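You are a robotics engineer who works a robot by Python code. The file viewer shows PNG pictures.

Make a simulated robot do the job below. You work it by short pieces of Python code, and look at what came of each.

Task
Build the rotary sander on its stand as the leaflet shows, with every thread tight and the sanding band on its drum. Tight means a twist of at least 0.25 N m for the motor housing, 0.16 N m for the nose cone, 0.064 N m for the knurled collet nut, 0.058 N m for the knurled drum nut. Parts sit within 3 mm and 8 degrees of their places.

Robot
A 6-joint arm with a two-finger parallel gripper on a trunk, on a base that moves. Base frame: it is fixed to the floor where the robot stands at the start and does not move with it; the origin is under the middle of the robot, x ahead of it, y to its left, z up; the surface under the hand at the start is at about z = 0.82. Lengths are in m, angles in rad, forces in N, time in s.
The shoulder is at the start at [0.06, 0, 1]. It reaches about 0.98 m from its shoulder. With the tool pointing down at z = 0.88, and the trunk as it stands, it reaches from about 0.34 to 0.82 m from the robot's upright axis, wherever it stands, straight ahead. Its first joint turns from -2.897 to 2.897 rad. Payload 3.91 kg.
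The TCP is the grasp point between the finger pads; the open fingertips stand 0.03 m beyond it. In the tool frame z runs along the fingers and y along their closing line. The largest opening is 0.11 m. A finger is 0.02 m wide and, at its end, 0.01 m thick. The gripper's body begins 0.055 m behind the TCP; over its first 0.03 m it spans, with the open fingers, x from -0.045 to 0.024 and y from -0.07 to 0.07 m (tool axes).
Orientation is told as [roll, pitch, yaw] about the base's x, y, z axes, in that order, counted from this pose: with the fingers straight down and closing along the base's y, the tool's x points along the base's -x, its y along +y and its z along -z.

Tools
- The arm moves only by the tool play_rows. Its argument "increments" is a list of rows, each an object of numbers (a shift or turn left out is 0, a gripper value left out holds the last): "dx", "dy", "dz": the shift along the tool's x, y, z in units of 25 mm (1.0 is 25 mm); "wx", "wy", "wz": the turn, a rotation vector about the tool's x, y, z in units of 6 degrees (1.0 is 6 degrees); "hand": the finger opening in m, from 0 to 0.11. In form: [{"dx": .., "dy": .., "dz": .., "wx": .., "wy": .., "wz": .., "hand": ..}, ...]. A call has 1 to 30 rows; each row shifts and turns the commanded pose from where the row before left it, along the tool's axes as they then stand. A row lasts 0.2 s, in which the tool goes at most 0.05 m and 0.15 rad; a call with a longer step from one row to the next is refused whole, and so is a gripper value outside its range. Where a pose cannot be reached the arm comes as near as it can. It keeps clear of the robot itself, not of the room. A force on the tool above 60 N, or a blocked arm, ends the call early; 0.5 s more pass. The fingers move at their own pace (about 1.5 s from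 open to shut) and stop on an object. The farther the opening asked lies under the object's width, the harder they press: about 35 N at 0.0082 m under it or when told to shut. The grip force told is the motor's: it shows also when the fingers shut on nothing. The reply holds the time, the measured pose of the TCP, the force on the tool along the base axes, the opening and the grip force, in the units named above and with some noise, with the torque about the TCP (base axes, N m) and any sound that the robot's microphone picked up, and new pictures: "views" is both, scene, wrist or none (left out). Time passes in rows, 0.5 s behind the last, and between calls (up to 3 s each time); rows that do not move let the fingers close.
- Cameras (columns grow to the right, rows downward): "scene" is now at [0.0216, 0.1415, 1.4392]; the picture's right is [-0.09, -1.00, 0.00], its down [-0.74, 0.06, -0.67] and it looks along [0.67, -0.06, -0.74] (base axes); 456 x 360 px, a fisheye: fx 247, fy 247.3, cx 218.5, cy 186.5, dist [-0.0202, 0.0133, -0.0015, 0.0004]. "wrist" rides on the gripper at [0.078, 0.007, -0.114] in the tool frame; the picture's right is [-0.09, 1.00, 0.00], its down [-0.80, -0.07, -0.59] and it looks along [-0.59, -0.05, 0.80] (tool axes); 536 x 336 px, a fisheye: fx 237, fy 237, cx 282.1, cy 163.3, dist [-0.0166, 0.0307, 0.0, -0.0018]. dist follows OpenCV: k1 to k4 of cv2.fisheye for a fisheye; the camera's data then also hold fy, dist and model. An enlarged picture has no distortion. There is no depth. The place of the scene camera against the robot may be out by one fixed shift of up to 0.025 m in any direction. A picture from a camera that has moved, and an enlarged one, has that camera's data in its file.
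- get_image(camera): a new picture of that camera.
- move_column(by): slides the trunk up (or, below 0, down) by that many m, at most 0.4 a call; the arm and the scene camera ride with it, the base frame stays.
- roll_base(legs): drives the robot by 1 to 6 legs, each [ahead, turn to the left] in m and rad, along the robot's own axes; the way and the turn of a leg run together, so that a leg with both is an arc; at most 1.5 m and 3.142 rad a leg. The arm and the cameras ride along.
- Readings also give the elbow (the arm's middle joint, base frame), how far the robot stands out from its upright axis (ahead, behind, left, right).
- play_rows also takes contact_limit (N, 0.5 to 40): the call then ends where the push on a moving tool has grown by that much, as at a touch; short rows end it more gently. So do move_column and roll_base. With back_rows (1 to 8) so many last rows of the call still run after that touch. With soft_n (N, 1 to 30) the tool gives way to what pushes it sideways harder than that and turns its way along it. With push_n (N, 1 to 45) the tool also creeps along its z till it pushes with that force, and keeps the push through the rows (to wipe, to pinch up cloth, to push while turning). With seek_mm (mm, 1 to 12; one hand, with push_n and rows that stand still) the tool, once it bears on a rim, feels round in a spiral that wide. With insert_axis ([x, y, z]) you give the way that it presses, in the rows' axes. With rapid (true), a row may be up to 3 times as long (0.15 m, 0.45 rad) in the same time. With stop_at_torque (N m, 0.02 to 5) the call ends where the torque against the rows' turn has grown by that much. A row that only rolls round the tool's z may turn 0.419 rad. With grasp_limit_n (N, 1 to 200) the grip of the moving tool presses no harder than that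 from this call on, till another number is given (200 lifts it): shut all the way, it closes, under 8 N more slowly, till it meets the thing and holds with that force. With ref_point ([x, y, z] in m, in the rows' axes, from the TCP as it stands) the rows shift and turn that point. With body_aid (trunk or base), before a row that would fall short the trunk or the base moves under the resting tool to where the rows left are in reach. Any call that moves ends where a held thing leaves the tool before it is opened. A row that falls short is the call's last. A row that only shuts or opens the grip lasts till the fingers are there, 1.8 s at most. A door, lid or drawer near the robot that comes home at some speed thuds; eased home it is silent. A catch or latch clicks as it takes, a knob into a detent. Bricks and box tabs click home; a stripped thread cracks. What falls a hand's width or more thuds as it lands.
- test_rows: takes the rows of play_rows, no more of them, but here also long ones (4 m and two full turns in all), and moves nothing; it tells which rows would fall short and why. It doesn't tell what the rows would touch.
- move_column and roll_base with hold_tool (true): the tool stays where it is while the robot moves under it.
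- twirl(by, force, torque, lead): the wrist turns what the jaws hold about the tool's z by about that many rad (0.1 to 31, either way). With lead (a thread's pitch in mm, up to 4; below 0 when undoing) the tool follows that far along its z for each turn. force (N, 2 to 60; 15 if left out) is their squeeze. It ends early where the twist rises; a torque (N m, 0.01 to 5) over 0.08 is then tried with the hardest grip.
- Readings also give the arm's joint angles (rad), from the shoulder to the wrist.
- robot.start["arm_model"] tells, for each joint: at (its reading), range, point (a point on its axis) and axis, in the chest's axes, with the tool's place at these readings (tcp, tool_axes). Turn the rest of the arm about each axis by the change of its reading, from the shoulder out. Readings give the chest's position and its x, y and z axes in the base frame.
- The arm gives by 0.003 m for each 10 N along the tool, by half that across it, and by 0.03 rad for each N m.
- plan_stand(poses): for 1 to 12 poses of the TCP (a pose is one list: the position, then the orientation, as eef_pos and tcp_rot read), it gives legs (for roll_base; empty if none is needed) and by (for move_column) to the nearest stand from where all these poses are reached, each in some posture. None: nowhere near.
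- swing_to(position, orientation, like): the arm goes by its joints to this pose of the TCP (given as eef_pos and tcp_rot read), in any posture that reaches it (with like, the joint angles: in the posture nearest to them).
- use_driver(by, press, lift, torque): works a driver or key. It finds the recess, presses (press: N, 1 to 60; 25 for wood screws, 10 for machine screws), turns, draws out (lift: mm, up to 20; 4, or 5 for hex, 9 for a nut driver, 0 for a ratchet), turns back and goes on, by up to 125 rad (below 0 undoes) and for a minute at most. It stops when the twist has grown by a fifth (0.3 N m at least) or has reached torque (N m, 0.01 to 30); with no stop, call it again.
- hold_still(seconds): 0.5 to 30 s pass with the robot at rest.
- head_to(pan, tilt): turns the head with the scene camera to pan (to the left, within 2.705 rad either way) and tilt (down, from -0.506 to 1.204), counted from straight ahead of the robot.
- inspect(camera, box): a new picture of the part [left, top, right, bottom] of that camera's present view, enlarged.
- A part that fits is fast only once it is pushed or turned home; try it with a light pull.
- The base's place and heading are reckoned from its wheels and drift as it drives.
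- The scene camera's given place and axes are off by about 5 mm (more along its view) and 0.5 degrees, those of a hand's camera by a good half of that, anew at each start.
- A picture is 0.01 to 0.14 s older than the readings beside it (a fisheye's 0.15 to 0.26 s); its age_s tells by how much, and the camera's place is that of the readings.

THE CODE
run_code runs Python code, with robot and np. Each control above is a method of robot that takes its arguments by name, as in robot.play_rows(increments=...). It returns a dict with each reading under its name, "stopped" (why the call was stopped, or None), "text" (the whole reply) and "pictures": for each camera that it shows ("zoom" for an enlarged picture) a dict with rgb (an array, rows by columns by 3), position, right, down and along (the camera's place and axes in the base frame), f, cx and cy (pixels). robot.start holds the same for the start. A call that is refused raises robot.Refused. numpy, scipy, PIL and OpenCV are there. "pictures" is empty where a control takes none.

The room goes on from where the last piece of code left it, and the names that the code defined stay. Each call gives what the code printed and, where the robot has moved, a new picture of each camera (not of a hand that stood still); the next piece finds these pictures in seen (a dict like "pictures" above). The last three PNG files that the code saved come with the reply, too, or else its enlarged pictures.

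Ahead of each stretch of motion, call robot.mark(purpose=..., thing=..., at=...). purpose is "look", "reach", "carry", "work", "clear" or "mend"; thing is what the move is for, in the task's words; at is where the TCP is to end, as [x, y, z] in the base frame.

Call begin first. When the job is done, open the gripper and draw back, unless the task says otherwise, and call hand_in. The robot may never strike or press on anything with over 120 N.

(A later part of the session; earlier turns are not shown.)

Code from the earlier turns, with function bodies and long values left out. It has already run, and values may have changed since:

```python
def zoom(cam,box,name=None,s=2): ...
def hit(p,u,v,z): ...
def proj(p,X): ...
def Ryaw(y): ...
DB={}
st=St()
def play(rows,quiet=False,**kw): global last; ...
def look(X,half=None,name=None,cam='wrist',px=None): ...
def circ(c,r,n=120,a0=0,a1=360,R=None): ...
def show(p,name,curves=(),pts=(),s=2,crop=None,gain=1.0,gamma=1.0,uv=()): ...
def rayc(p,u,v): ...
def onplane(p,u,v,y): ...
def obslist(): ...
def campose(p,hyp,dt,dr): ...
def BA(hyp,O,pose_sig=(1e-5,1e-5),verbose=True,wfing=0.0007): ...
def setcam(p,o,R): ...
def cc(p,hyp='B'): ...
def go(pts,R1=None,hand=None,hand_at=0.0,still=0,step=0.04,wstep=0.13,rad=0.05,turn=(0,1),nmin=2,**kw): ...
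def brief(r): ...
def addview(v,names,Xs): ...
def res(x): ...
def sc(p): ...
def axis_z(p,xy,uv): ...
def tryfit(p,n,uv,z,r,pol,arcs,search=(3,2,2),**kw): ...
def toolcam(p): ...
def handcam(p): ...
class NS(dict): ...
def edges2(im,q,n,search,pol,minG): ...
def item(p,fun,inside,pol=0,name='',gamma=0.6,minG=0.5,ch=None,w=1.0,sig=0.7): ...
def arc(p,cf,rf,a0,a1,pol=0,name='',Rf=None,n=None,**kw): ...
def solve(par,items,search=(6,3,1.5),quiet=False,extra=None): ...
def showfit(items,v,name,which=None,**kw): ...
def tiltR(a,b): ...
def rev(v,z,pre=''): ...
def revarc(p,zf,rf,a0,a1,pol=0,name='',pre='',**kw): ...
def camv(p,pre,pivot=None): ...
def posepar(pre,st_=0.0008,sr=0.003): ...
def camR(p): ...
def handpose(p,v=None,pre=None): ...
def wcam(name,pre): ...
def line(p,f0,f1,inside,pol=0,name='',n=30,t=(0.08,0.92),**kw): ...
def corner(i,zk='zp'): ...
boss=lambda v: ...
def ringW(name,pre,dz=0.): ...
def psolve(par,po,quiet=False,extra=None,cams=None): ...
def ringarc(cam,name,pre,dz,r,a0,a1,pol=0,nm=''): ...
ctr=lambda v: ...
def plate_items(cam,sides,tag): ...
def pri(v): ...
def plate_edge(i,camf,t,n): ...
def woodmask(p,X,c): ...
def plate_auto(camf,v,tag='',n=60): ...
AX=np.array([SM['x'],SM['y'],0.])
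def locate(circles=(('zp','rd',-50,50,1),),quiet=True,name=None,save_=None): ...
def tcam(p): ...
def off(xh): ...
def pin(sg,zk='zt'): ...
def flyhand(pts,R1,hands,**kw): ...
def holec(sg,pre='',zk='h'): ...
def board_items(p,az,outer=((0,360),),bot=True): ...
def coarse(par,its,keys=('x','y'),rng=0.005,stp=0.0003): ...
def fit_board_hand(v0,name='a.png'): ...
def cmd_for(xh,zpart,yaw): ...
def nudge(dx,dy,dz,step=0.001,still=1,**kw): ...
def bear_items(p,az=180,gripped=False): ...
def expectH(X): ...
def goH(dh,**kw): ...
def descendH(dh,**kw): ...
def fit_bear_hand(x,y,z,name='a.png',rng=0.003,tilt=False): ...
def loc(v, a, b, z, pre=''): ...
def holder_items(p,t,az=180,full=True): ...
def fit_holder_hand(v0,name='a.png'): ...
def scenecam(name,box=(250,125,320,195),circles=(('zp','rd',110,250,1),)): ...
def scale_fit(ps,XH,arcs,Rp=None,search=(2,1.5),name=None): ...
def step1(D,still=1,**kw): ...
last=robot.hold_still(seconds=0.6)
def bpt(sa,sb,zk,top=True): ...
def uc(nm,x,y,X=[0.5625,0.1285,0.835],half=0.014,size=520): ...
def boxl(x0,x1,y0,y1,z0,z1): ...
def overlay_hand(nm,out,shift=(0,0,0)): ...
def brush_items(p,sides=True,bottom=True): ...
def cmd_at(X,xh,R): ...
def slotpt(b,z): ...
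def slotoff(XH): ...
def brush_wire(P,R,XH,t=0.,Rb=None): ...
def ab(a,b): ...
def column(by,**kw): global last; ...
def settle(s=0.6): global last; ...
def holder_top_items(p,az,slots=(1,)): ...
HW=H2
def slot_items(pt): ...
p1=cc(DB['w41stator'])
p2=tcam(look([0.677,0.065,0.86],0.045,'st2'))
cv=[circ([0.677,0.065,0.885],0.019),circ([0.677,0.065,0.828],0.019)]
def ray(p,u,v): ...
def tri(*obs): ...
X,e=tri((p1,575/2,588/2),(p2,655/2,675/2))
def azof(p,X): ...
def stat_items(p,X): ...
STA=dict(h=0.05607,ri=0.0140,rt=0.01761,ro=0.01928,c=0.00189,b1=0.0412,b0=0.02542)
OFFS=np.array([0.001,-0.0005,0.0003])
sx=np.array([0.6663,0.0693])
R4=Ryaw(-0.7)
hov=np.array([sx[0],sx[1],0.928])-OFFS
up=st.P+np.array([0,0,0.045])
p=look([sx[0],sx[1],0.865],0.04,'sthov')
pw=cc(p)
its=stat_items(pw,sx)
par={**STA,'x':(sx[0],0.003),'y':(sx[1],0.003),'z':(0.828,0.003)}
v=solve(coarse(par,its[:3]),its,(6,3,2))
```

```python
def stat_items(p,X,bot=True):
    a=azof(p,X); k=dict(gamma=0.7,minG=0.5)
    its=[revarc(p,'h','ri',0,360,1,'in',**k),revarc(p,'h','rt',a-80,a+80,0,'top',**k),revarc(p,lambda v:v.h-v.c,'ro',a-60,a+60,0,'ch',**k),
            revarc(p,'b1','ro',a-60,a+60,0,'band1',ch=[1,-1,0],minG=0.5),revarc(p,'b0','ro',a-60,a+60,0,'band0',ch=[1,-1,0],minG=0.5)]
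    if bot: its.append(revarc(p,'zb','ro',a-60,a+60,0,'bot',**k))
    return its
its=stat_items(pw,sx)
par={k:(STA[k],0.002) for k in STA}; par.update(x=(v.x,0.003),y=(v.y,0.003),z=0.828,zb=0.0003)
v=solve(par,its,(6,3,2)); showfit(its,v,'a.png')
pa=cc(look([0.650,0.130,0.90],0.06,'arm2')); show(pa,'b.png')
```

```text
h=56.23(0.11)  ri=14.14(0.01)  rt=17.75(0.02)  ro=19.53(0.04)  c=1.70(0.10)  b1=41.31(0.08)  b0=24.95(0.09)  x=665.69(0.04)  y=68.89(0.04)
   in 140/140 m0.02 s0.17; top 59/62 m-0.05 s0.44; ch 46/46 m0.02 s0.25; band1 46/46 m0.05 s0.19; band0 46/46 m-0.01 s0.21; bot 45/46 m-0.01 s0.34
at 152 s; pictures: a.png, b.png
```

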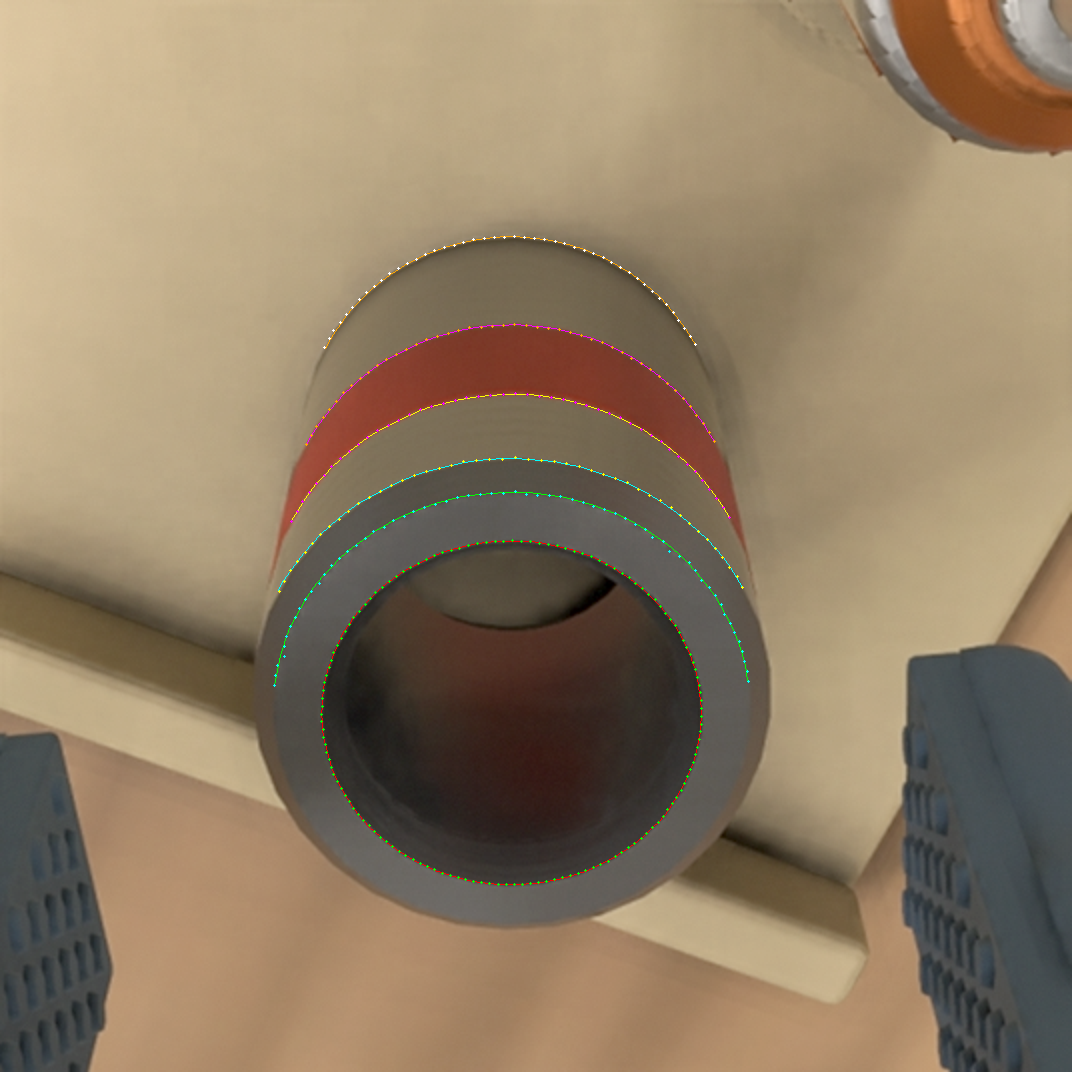

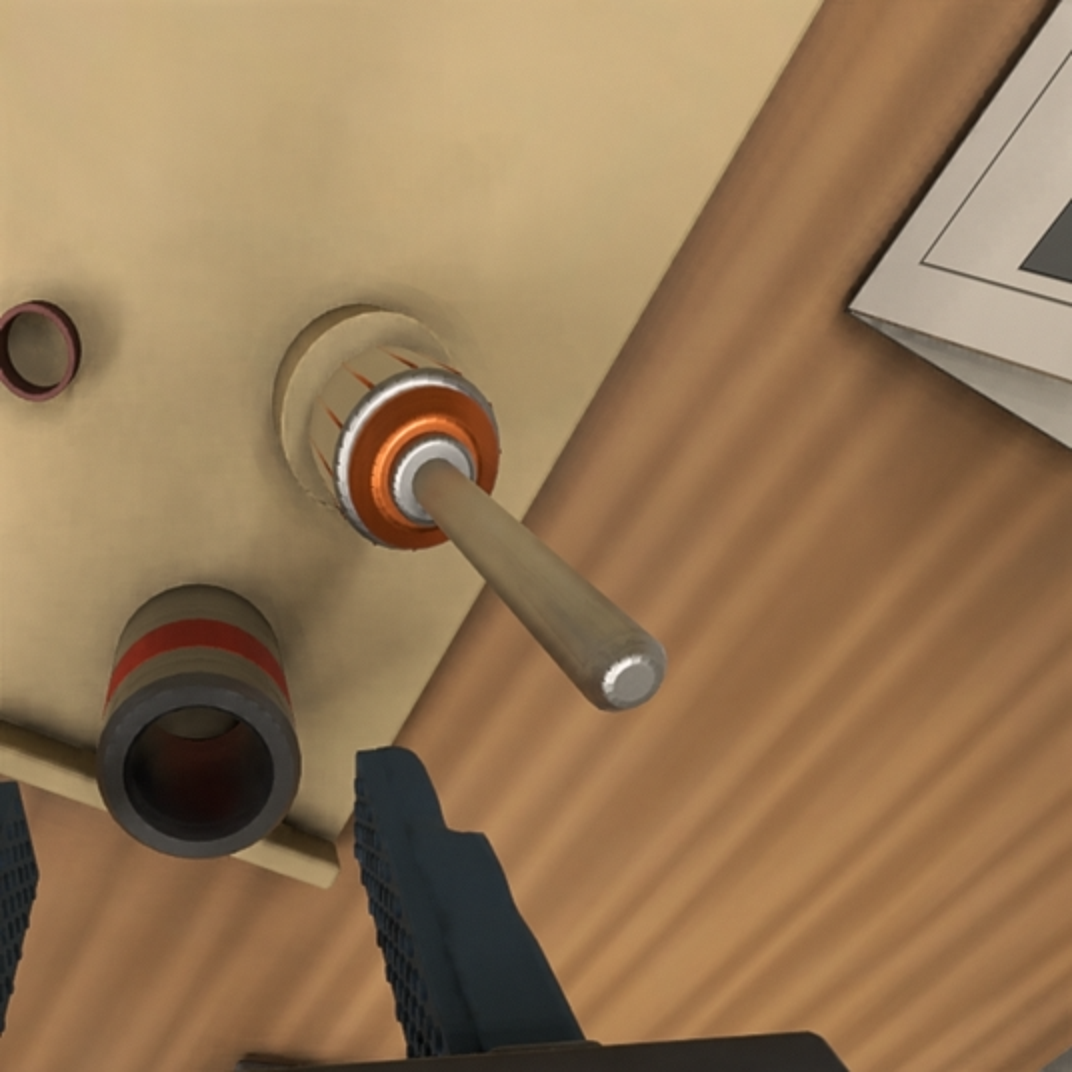

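```python
STA={k:v[k] for k in STA}; STA['zb']=0.0003
sx=np.array([v.x,v.y])
Xs,e=tri((pa,628/2,683/2),(p1,980/2,932/2)); print('shaft top',Xs,e,'in H',expectH(Xs)*1000)
eh=expectH([sx[0],sx[1],0.828]); print(eh*1000)
if expectH(Xs)[0]<-0.042:
    descendH([eh[0],eh[1],-0.040],step=0.015,hand=0.046,hand_at=0.6)
    r=play([{'hand':0.030}]+[{'dx':0.0}]*3,grasp_limit_n=20)
    p=look([sx[0],sx[1],0.865],0.04,'sthold'); ph=handcam(p)
    e2=expectH([sx[0],sx[1],0.828]); its=stat_items(ph,e2)
    par={**STA,'x':(e2[0],0.003),'y':(0.0,0.002),'z':(e2[2],0.003),'a':(0,0.02),'b':(0,0.02)}
    vs=solve(par,its,(10,5,2)); showfit(its,vs,'a.png'); print(e2*1000)
```

```text
shaft top [0.6515 0.1296 0.9743] [array([0.2, 1. ]), array([ 1.5, -2. ])] in H [-50.7439  38.6681  45.3273]
[  -0.164     1.3555 -100.8008]
t=153.8 P=[0.6659, 0.0695, 0.8879] rot=[-0.003, 0.005, -0.696] F=[0.0, 0.2, -0.1] T=[-0.01, -0.02, 0.01] gap=0.0466 grip=0.0
  rows 5 meas-cmd mm [-0.15 -1.44  0.2 ] mrad [0.9 5.8 4. ]
t=155.3 P=[0.6661, 0.0695, 0.8883] rot=[-0.003, 0.006, -0.696] F=[0.0, 0.3, 0.8] T=[0.01, -0.05, -0.04] gap=0.0385 grip=20.9 meanF=[-0.3, -0.31, 0.2]
x=1.11(0.02)  y=-0.17(0.03)  z=-61.15(0.05)  a=-2.12(0.54)  b=-6.82(0.39)
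   in 136/140 m-0.01 s0.27; top 57/62 m0.01 s0.48; ch 44/46 m-0.02 s0.36; band1 46/46 m0.01 s0.18; band0 46/46 m0.06 s0.23; bot 46/46 m0.02 s0.21
[  0.4389  -0.5481 -60.3004]
at 155 s; pictures: scene, wrist, a.png
```

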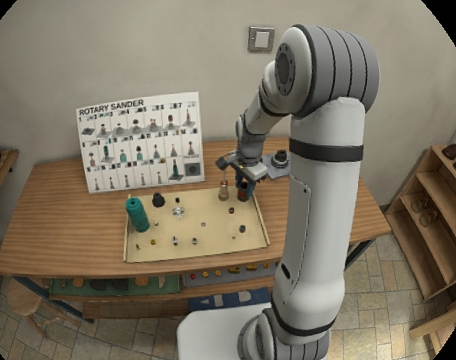

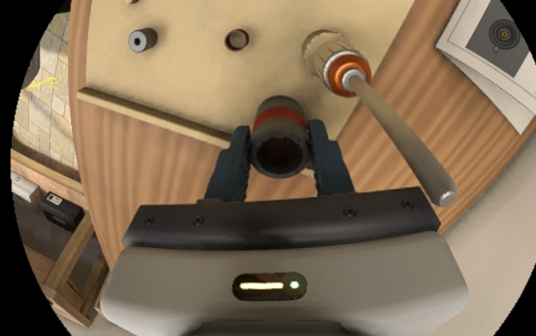

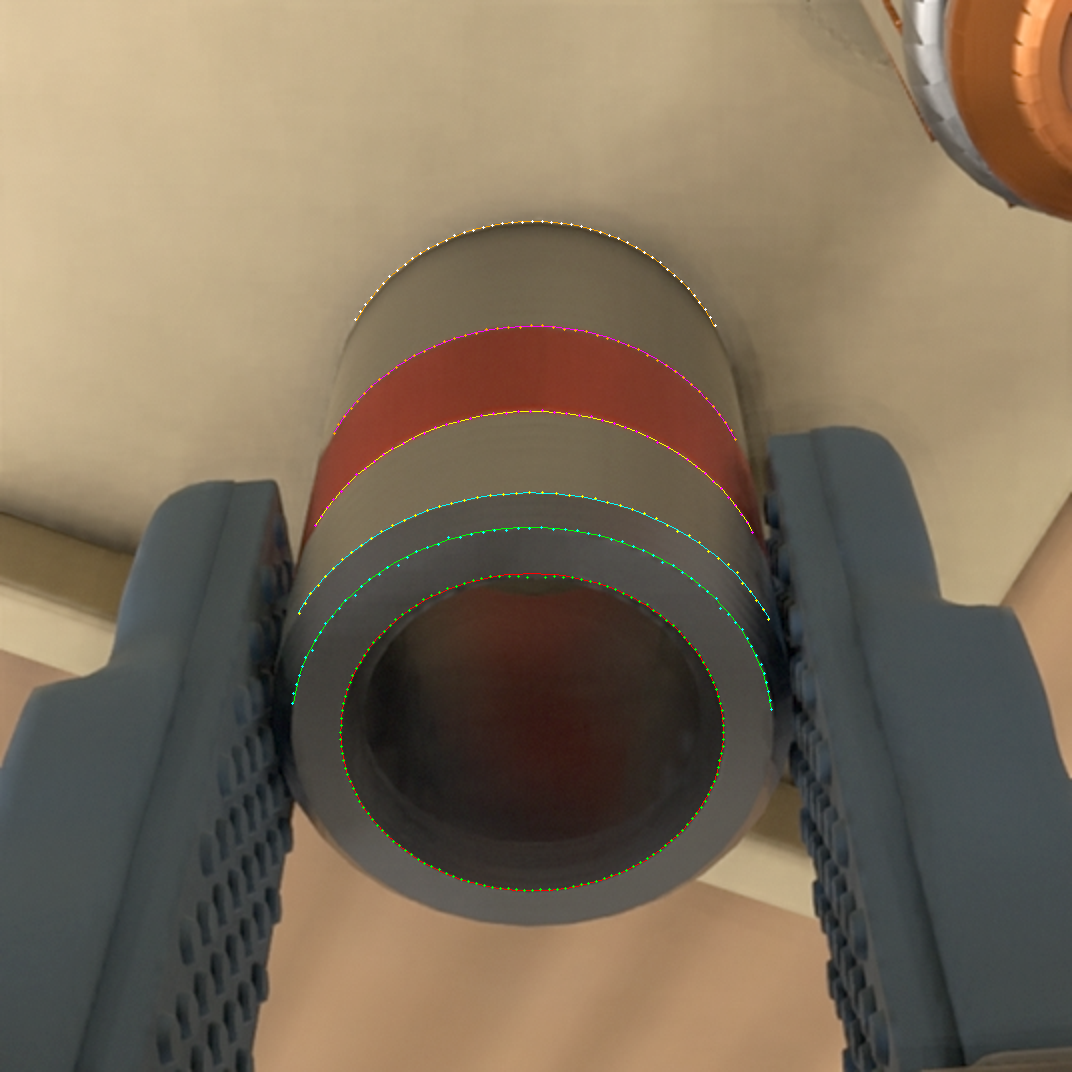

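```python
XS=np.array([vs.x,vs.y,vs.z])
tgt=cmd_at([HW.x,HW.y,0.898],XS,st.R)
robot.mark(purpose='carry',thing='stator',at=[float(x) for x in tgt-[0,0,0.018]])
go([st.P+[0,0,0.085],tgt+[0,0,0.025],tgt],still=4,rad=0.03)
locate(); 
p=look(st.tP+st.tR@(XS+[0,0,0.015]),0.045,'sthov2'); ph=handcam(p)
its=stat_items(ph,XS)
par={**STA,'x':(XS[0],0.003),'y':(XS[1],0.002),'z':(XS[2],0.003),'a':(0,0.02),'b':(0,0.02)}
vs=solve(par,its,(5,2)); XS=np.array([vs.x,vs.y,vs.z]); d=off(XS)
print('axis tilt in world',(st.tR@tiltR(vs.a,vs.b))[:,2])
pt=tcam(p); show(pt,'a.png',curves=[circ([HW.x,HW.y,0.8843],0.017),circ([HW.x,HW.y,0.8802],0.0192)],gamma=0.7)
```

```text
t=158.4 P=[0.8557, -0.0375, 0.9581] rot=[-0.005, 0.006, -0.698] F=[-0.1, 0.7, -1.9] T=[-0.01, 0.03, 0.05] gap=0.0385 grip=21.0 meanF=[-0.03, -0.04, -1.63]
  rows 15 meas-cmd mm [ 1.51 -2.23 -0.75] mrad [0.  7.8 2. ]
true [856.8  -37.44 958.1 ] -cmd [ 2.61 -2.17 -0.75] [1.7 9.3 4.3] -meas [1.1  0.06 0.  ] [1.7 1.5 2.2] -A [ 0.78 -0.27  0.45] [-1.2  3.9  2.5] n 199
x=1.04(0.03)  y=-0.12(0.03)  z=-60.99(0.05)  a=-1.79(0.55)  b=-6.26(0.42)
   in 132/140 m-0.00 s0.21; top 62/62 m-0.02 s0.33; ch 42/46 m-0.13 s0.40; band1 46/46 m0.24 s0.18; band0 46/46 m-0.07 s0.21; bot 39/46 m-0.02 s0.45
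  part - axis: 1.15 -1.72  z 897.10
axis tilt in world [0.0056 0.0037 1.    ]
at 158 s; pictures: scene, wrist, a.png
```

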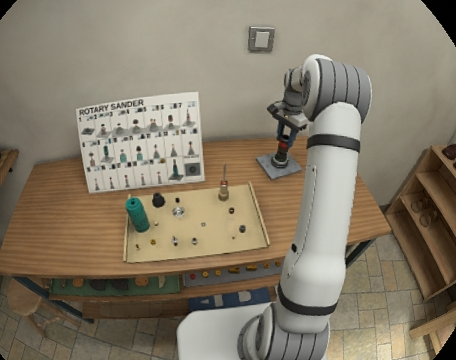

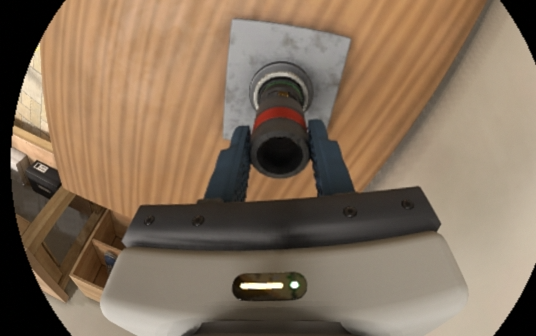

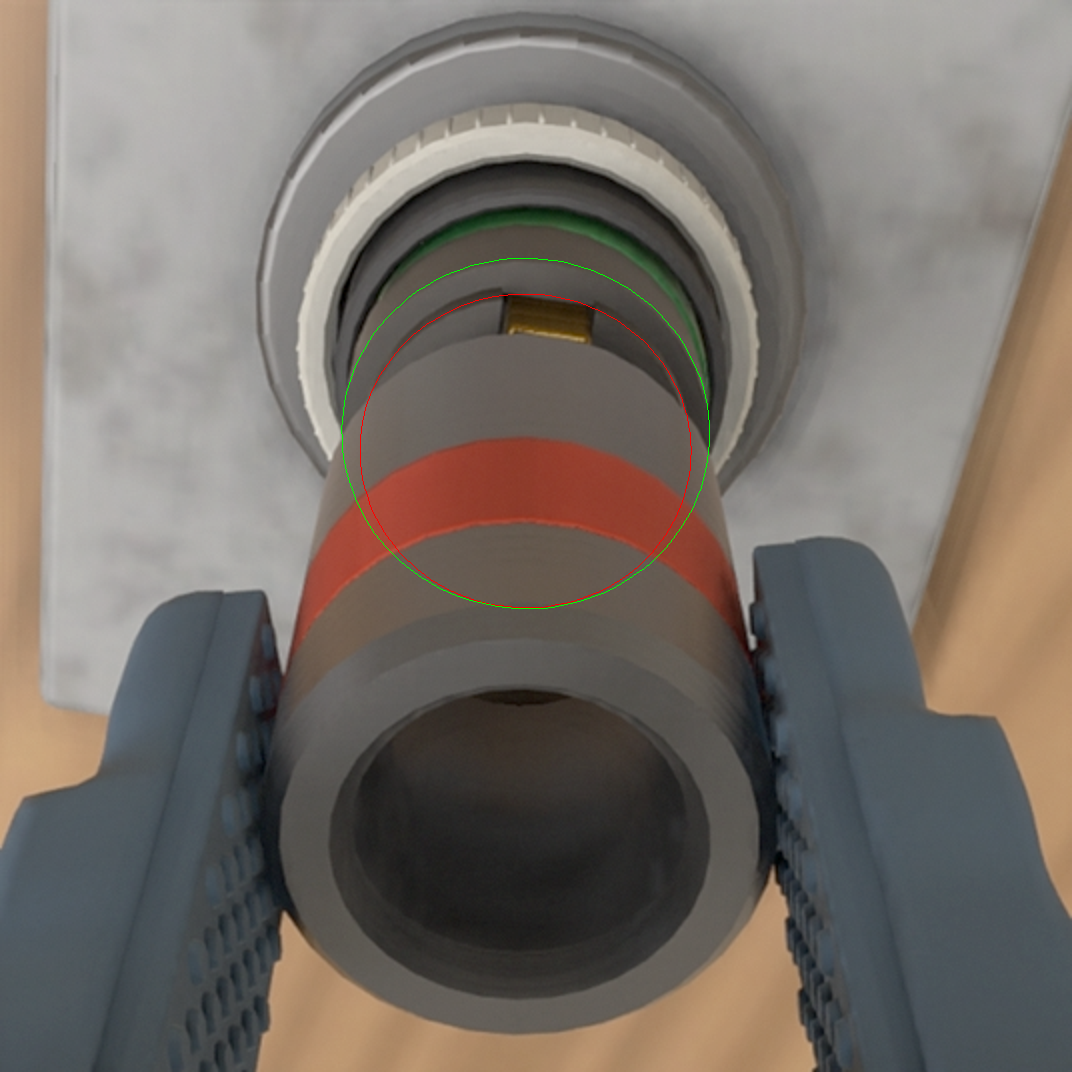

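```python
a=azof(pt,[HW.x,HW.y]); k=dict(gamma=0.5,minG=0.3)
its=[revarc(pt,'h1','ro',a-55,a+55,0,'sh',**k),revarc(pt,'h2','rsp',a-45,a-12,0,'sp',**k),revarc(pt,'h2','rsp',a+28,a+48,0,'sp',**k)]
vh=solve({**HW,'x':(HW.x,0.001),'y':(HW.y,0.001)},its,(4,2,1.5))
HC=np.array([(vh.x+HW.x)/2,(vh.y+HW.y)/2])
X=st.tP+st.tR@XS; D=np.r_[HC,0.8860]-X; print(D*1000)
nudge(*D,step=0.003,still=4)
locate(); X=st.tP+st.tR@XS; print('vs holder',(X-np.r_[HC,0])*1000)
p=look(X+[0,0,0.005],0.035,'sthov3'); pt=tcam(p); show(pt,'a.png',curves=[circ([*HC,0.8843],0.017),circ([*HC,0.8802],0.0192)],gamma=0.7)
```

```text
x=856.05(0.02)  y=-36.93(0.03)
   sh 42/42 m-0.01 s0.23; sp 9/12 m0.45 s0.65; sp 8/8 m0.06 s0.14
[ -0.9659   1.3166 -11.1047]
t=160.7 P=[0.854, -0.0358, 0.9495] rot=[-0.005, 0.006, -0.698] F=[-0.5, 0.6, -1.4] T=[0.03, 0.0, 0.0] gap=0.0385 grip=20.6 meanF=[0.02, 0.19, -1.46]
  rows 11 meas-cmd mm [ 0.77 -1.84  1.76] mrad [0.  7.8 2. ]
true [854.82 -35.57 948.72] -cmd [ 1.59 -1.61  0.97] [ 1.5 11.   3.7] -meas [ 0.82  0.23 -0.78] [1.4 3.2 1.7] -A [ 0.62 -1.43  1.41] [-1.1  4.7  0.7] n 198
vs holder [ -1.1227   0.537  887.7189]
at 161 s; pictures: scene, wrist, a.png
```

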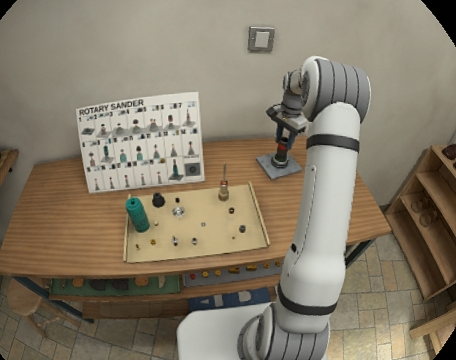

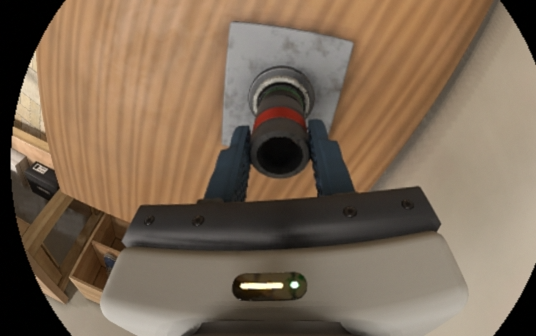

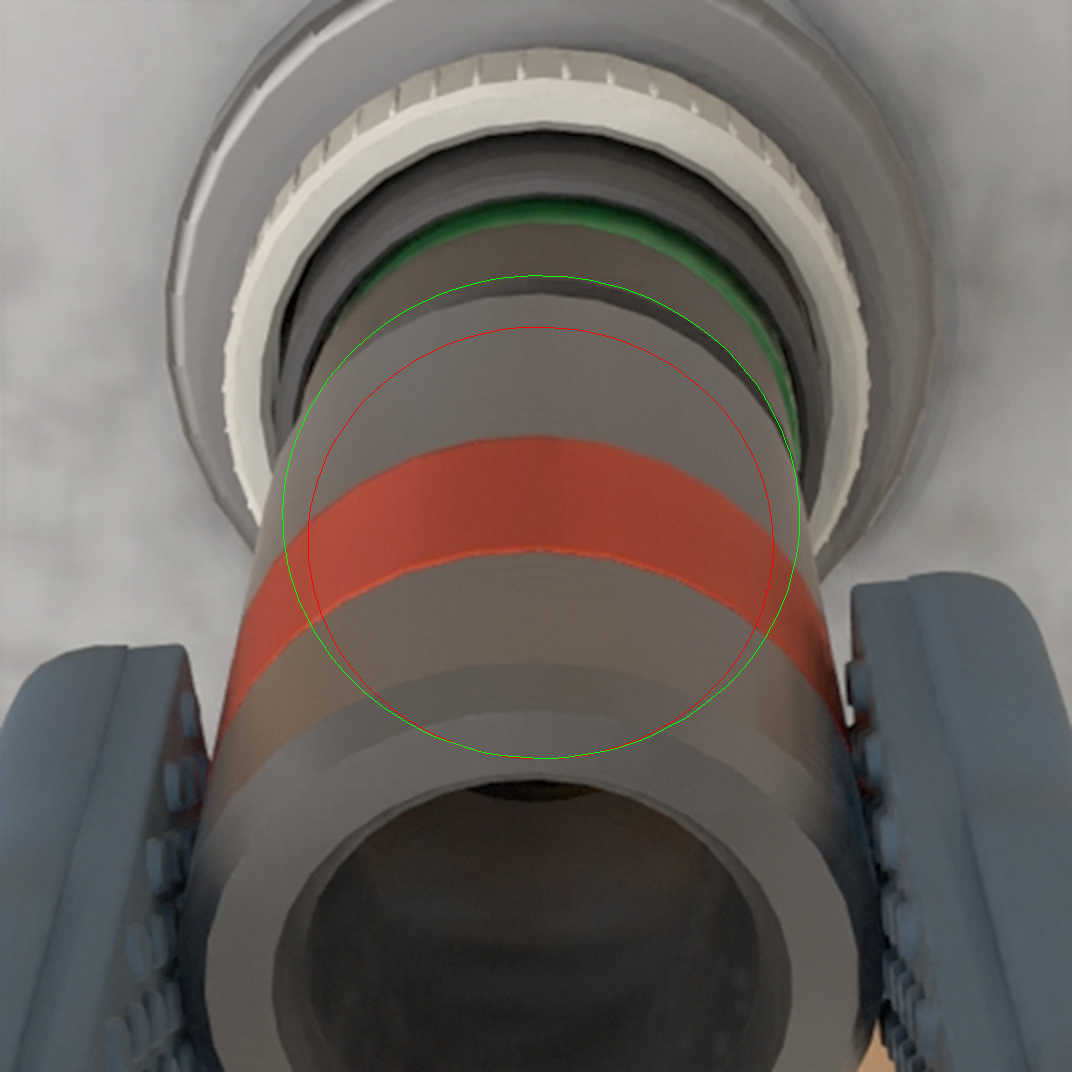

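```python
nudge(0.0008,-0.0004,-0.0072,step=0.002,still=4)
locate(); X=st.tP+st.tR@XS; print('vs holder',(X-np.r_[HC,0])*1000)
p=look(X+[0,0,0.005],0.035,'sthov4'); pt=tcam(p); show(pt,'a.png',curves=[circ([*HC,0.8802],0.0192)],gamma=0.7)
```

```text
t=163.0 P=[0.8547, -0.0366, 0.9409] rot=[-0.003, 0.004, -0.698] F=[0.2, 0.2, -1.3] T=[-0.01, -0.05, 0.02] gap=0.0385 grip=20.3 meanF=[0.9, 0.23, -1.65]
  rows 11 meas-cmd mm [ 0.67 -2.24  0.36] mrad [0.3 5.  2. ]
true [855.31 -36.32 940.88] -cmd [ 1.28 -1.96  0.34] [1.2 7.4 3.8] -meas [ 0.61  0.28 -0.02] [0.9 2.4 1.7] -A [0.48 1.29 0.89] [-0.4  3.5  3.5] n 199
vs holder [ -0.4195  -0.2276 879.8837]
at 163 s; pictures: scene, wrist, a.png
```

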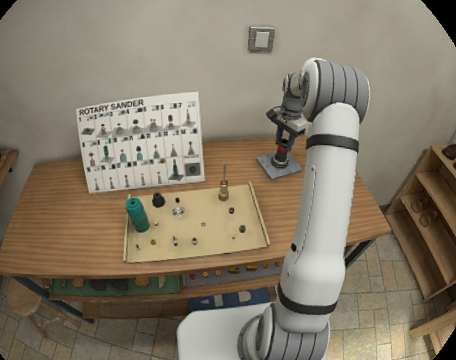

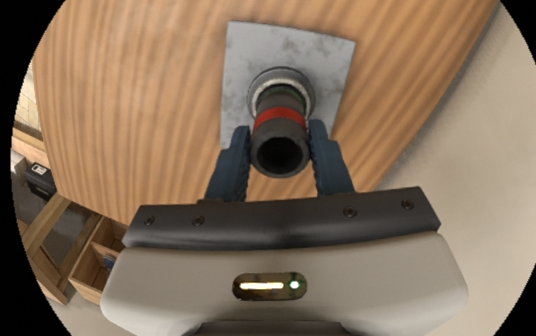

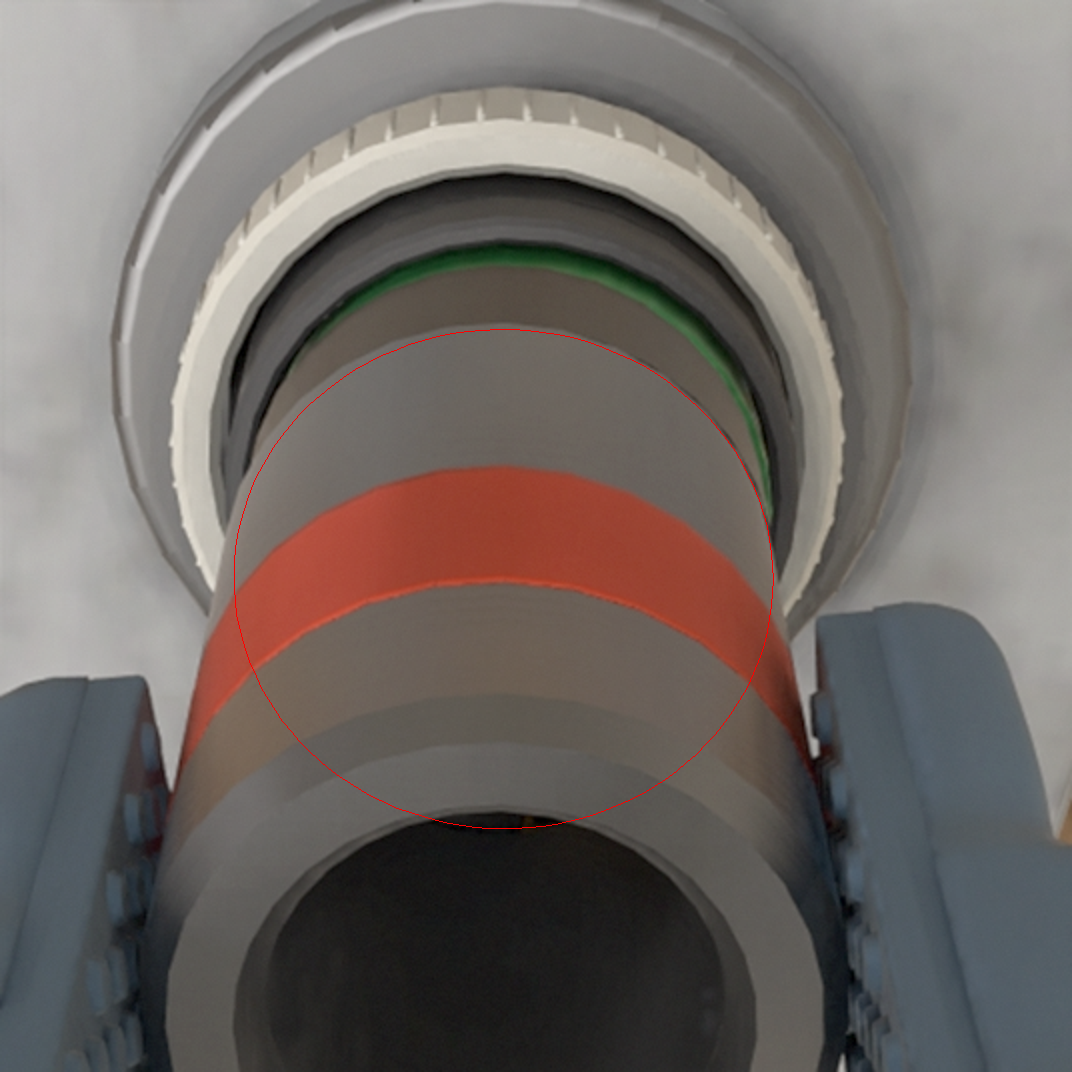

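```python
step1([0.0002,0,-0.0015],still=3)
robot.mark(purpose='clear',thing='stator',at=[float(x) for x in st.P+[0,0,0.06]])
r=play([{'hand':0.048}]+[{'dx':0.0}]*2)
locate()
p=look(X+[0,0,0.025],0.04,'strel'); pt=tcam(p)
its=stat_items(pt,X)
vst=solve({**STA,'x':(X[0],0.002),'y':(X[1],0.002),'z':(0.880,0.002),'a':(0,0.02),'b':(0,0.02)},its,(8,4,2)); showfit(its,vst,'a.png'); print((np.array([vst.x,vst.y])-AX[:2])*1000)
```

```text
t=163.9 P=[0.8552, -0.0353, 0.9394] rot=[-0.005, 0.006, -0.698] F=[-0.3, -1.0, 0.2] T=[0.01, -0.03, -0.02] gap=0.0385 grip=20.3 meanF=[-0.26, 0.17, -0.23]
  rows 4 meas-cmd mm [ 0.97 -0.94  0.36] mrad [0.  7.8 2. ]
t=164.9 P=[0.8554, -0.0352, 0.9391] rot=[-0.005, 0.006, -0.698] F=[0.2, -0.1, -0.4] T=[-0.02, 0.02, 0.01] gap=0.0486 grip=0.1 meanF=[0.25, -0.06, 0.2]
true [855.74 -36.22 939.73] -cmd [ 1.52 -1.86  0.69] [0.6 7.9 3.8] -meas [ 0.34 -1.02  0.63] [0.6 0.1 1.8] -A [-0.68  1.16 -0.31] [-1.2  3.2  1.8] n 196
x=855.80(0.02)  y=-37.08(0.03)  z=878.77(0.04)  a=-3.33(0.46)  b=1.94(0.44)
   in 131/140 m-0.01 s0.18; top 57/62 m-0.13 s0.43; ch 45/46 m-0.01 s0.39; band1 46/46 m0.15 s0.19; band0 46/46 m-0.07 s0.21; bot 45/46 m0.05 s0.26
[-0.0038 -0.7059]
at 165 s; pictures: scene, wrist, a.png
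```

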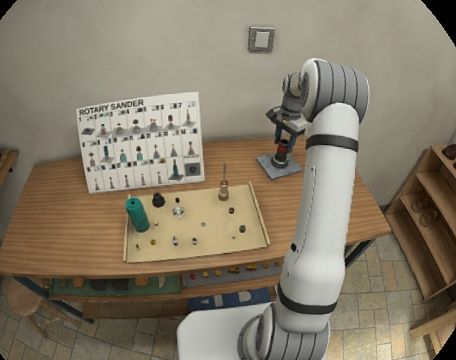

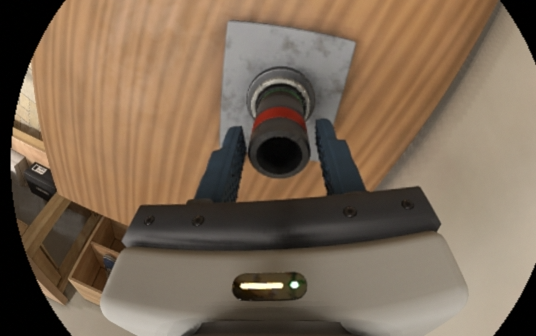

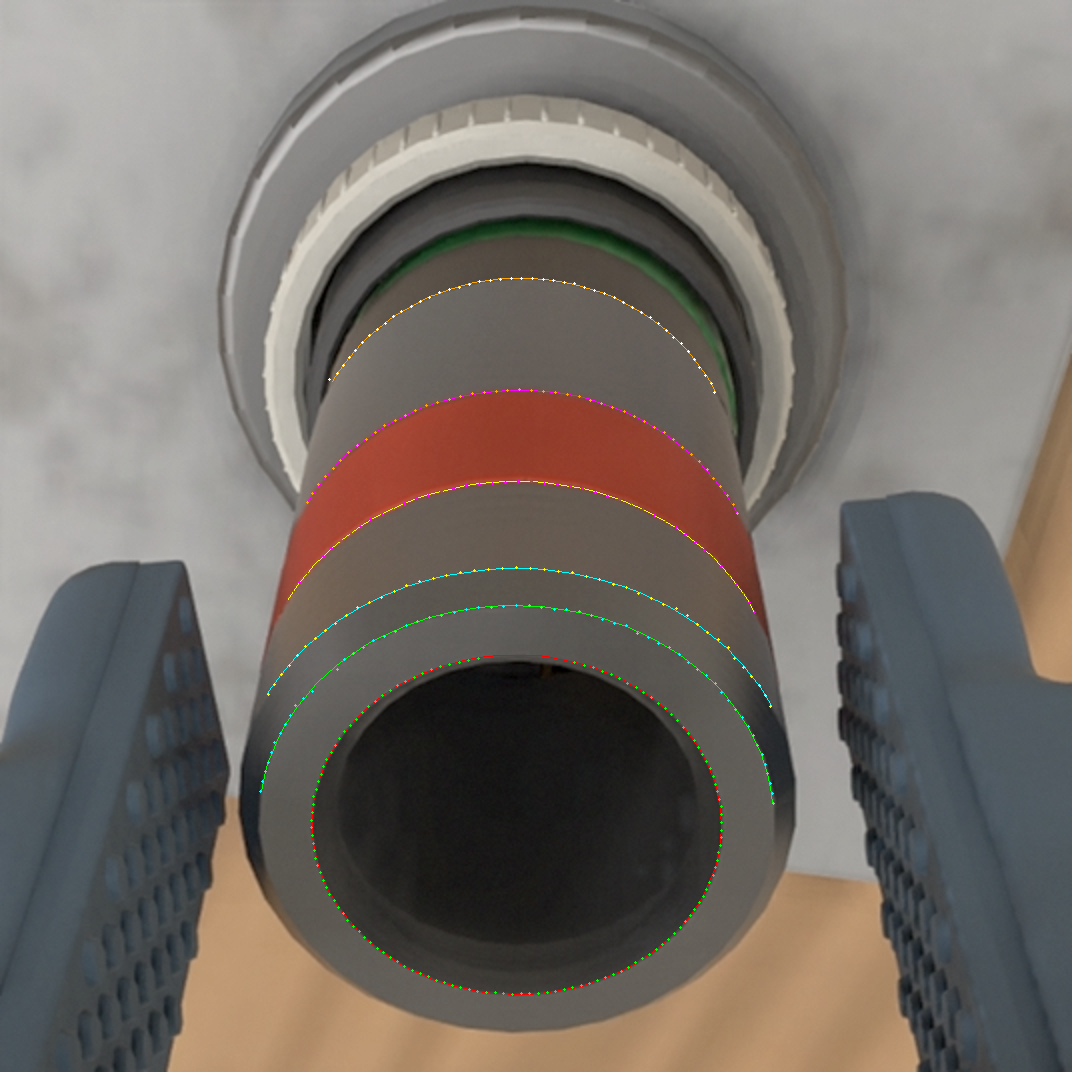

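```python
print([k for k in DB])
ps=zoom('scene',[200,158,248,206]); show(ps,'a.png',s=2)
pl=zoom('scene',[160,98,205,143]); show(pl,'b.png',s=2)
pl2=zoom('scene',[160,145,205,190]); show(pl2,'c.png',s=2)
```

```text
['w1a', 'w1b', 's1a', 's1b', 's1c', 's1d', 'L1', 'L2', 'L3', 'fing2_-1', 'fing2_1', 'w2ring', 'w2washer', 'w2holder', 'w2colletnut', 'w2band', 'w2brush1', 'w2fan', 'w2drum', 'w2nose', 'w2brush2', 'w2arm', 's2f', 'w3ring', 'w3washer', 'w3colletnut', 'w3band', 'w3fan', 'w3drum', 'w3nose', 'w3holder', 'w4ring', 'w4washer', 'w4colletnut', 'w4fan', 'w4drum', 'w4nose', 's4', 'w5ring', 'w5washer', 'w5colletnut', 'w5fan', 'w5drum', 'w5nose', 'h_ring', 'w6st', 'w6pl', 's6', 'h_ring2', 'w7st', 'w7pl', 's7', 'w8pl', 'w9pl', 'w10pl', 'tmp', 'w11pl', 'w_ringseat', 's8', 'w12pl', 'w_pins', 'w_board', 'w20bearing1', 'w20drumnut', 'w20collet', 'w20mandrel', 'w20spindle', 'w20brush2', 's20', 'h_board', 'w13pl', 'w14pl', 'w15pl', 'w16pl', 'L4', 'h_b1', 's21', 'h_b', 'w17pl', 's22', 'w18pl', 'w19pl', 'w20pl', 'h_h1', 'w30brush1', 'w30spindle', 'w30washer', 'w30colletnut', 'h_h2', 'h_h3', 'h_h4', 'w21pl', 's30', 'w22pl', 'w23pl', 's31', 'w24pl', 'w25pl', 'w26pl', 'w27pl', 'w28pl', 'w29pl', 'w30pl', 'w_holder', 'L5', 'h_br1', 'w40arm', 'h_br2', 'w31pl', 's40', 'w32pl', 'w33pl', 'w34pl', 'w35pl', 'w36pl', 'w37pl', 'w38pl', 'w39pl', 'w40pl', 'w41pl', 'w42pl', 'w43pl', 'w_br3', 's41', 'w41stator', 'w41arm', 'b2chk', 'b2hold', 'w44pl', 'b2hov', 'w45pl', 'b2hov2', 'w46pl', 'b2in', 'b2rel', 'st2', 'sthov', 'arm2', 'sthold', 'w47pl', 'sthov2', 'w48pl', 'sthov3', 'w49pl', 'sthov4', 'w50pl', 'strel']
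at 165 s; pictures: a.png, b.png, c.png
```

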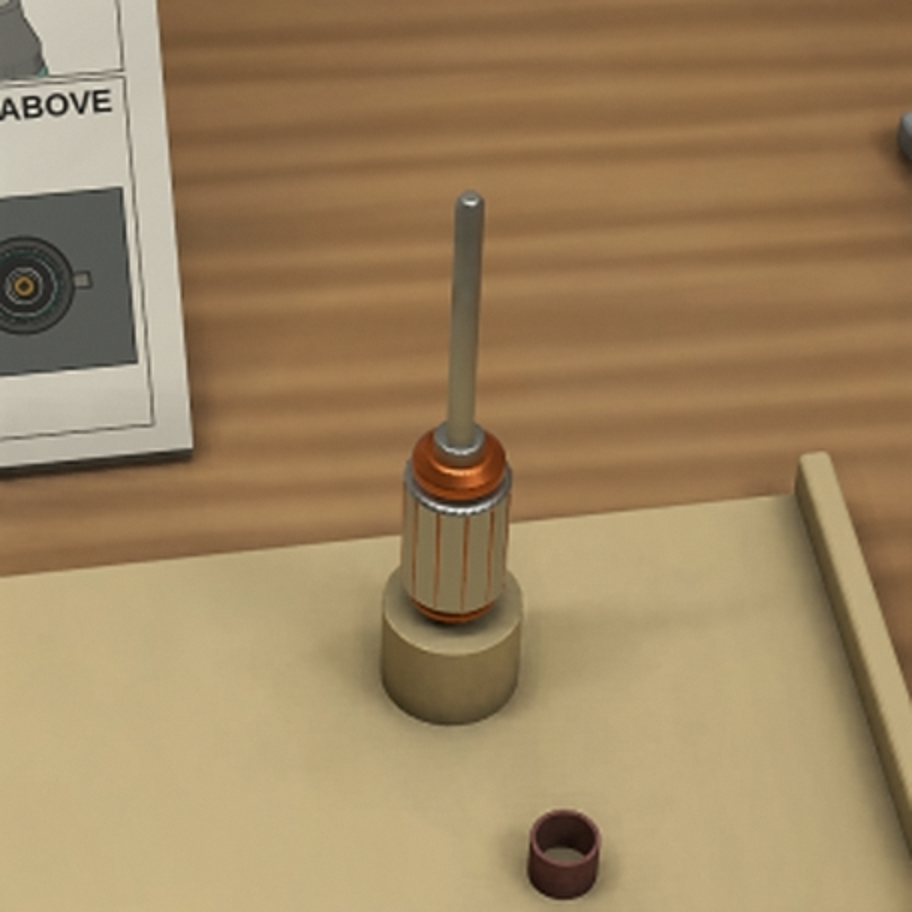

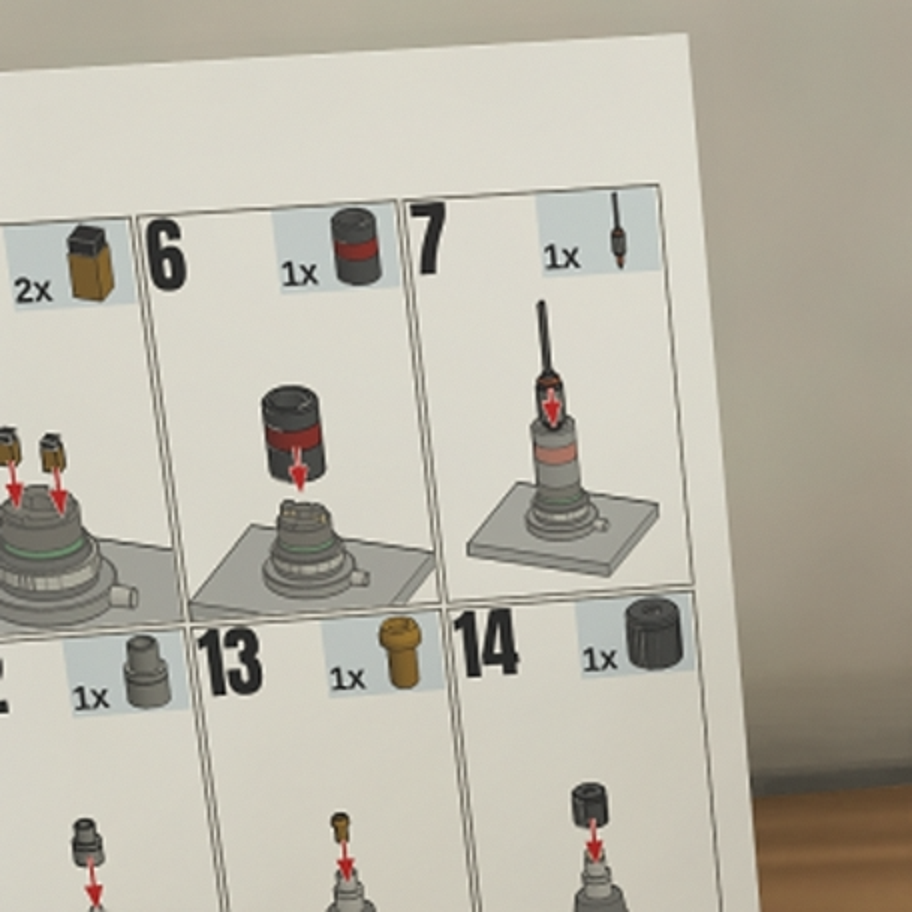

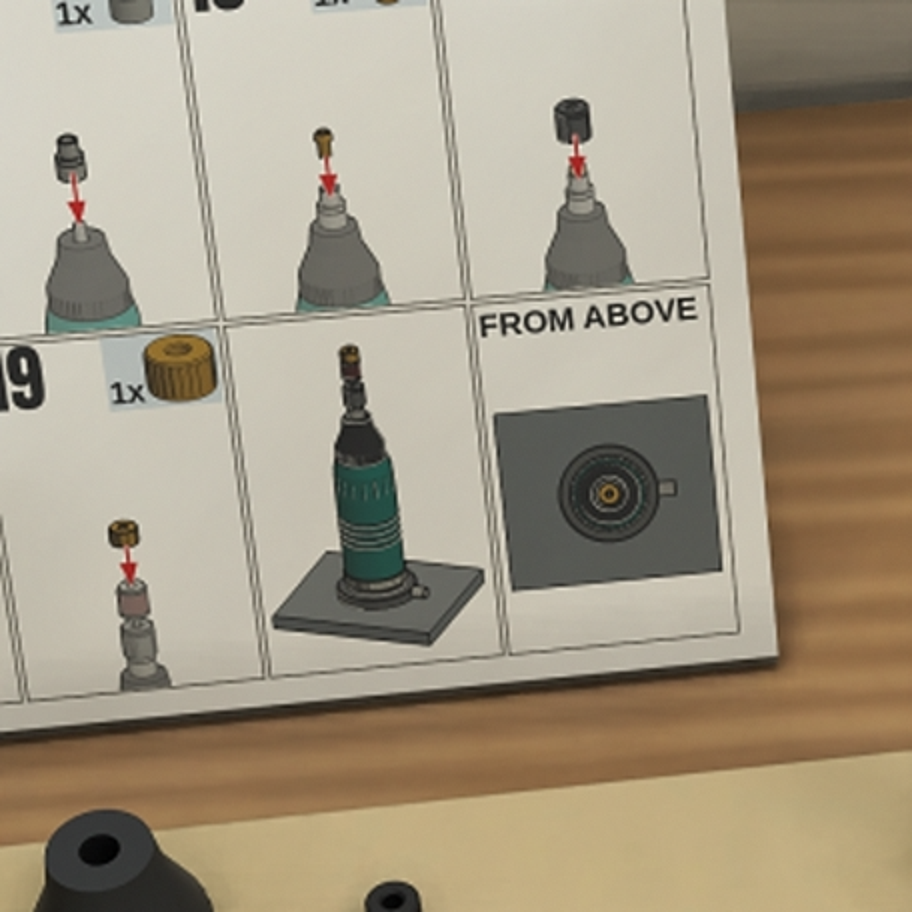

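```python
OFFS=np.array([0.001,-0.0018,0.0004])
hov=np.array([Xs[0],Xs[1],0.988])-OFFS
robot.mark(purpose='reach',thing='armature',at=[float(Xs[0]),float(Xs[1]),0.955])
flyhand([st.P+[0,0,0.075],hov+[0,0,0.06],hov],None,[(0.25,0.024)],still=4,rad=0.035)
p=look([Xs[0],Xs[1],0.915],0.05,'armhov'); pw=cc(p); show(pw,'a.png',curves=[np.array([[Xs[0],Xs[1],0.828],Xs])],pts=[Xs])
print(expectH(Xs)*1000)
```

```text
t=168.4 P=[0.6508, 0.1287, 0.988] rot=[-0.003, 0.001, -0.699] F=[0.1, 0.6, 0.1] T=[0.01, -0.01, 0.02] gap=0.0245 grip=0.1 meanF=[0.19, -0.24, -0.13]
  rows 17 meas-cmd [ 0.35 -2.7   0.4 ]
[ -0.0636   1.1493 -13.6549]
at 168 s; pictures: scene, wrist, a.png
```

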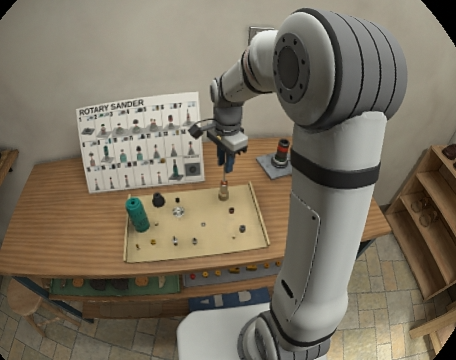

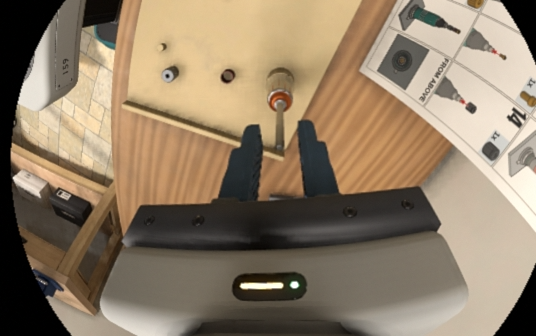

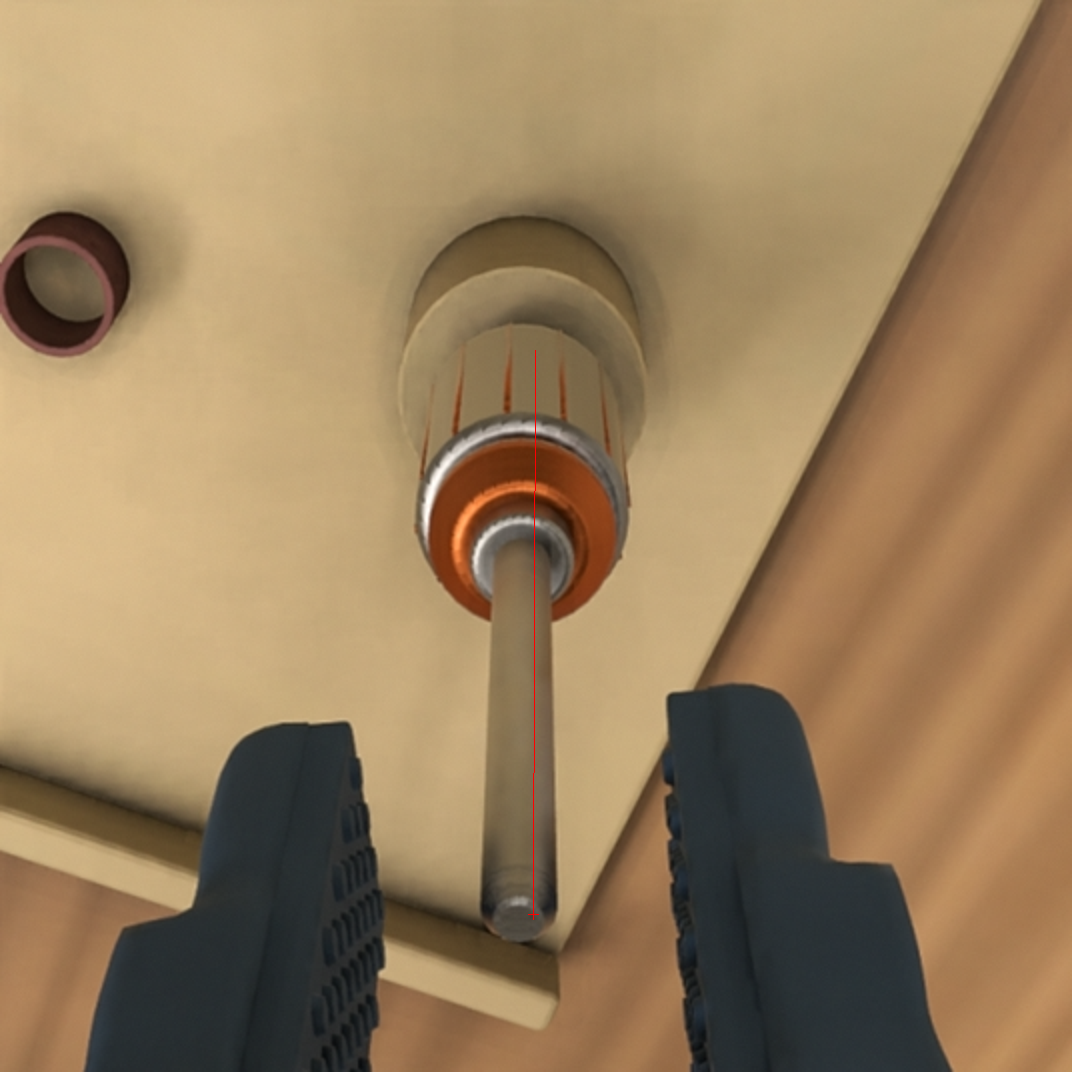

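```python
def sil(p,z0,z1,rf,side,pol=0,name='sil',pre='',**kw):
    g=lambda f:(f if callable(f) else (lambda v:v[f]) if isinstance(f,str) else (lambda v:f))
    z0,z1,rf=g(z0),g(z1),g(rf)
    def pt_(v,z):
        c=rev(v,z,pre); ax=tiltR(v.get(pre+'a',0),v.get(pre+'b',0))[:,2]; o=(p(v) if callable(p) else p)['position']
        d=o-c; d=d-ax*(d@ax); L=np.linalg.norm(d); d/=L; n=np.cross(ax,d); r=rf(v); s=r/L
        return c+r*(d*s+side*n*np.sqrt(1-s*s))
    return line(p,lambda v:pt_(v,z0(v)),lambda v:pt_(v,z1(v)),lambda v:rev(v,(z0(v)+z1(v))/2,pre),pol,name,**kw)
descendH([0.0,0.0001,-0.033],step=0.015,hand=0.013,hand_at=0.3)
r=play([{'hand':0.0}]+[{'dx':0.0}]*3,grasp_limit_n=25)
p=look([Xs[0],Xs[1],0.905],0.05,'armhold'); pw2=cc(p); show(pw2,'a.png')
```

```text
t=169.7 P=[0.6506, 0.1295, 0.9559] rot=[-0.005, 0.003, -0.699] F=[-0.8, -0.3, 0.3] T=[0.02, -0.01, -0.03] gap=0.0144 grip=0.0
  rows 4 meas-cmd mm [ 0.08 -1.97  1.3 ] mrad [-1.9  5.5  1. ]
t=171.4 P=[0.6505, 0.129, 0.956] rot=[-0.003, 0.001, -0.699] F=[0.0, 0.9, 0.5] T=[-0.03, 0.02, 0.02] gap=0.0054 grip=21.3 meanF=[-0.06, -0.14, 0.44]
at 171 s; pictures: scene, wrist, a.png
```

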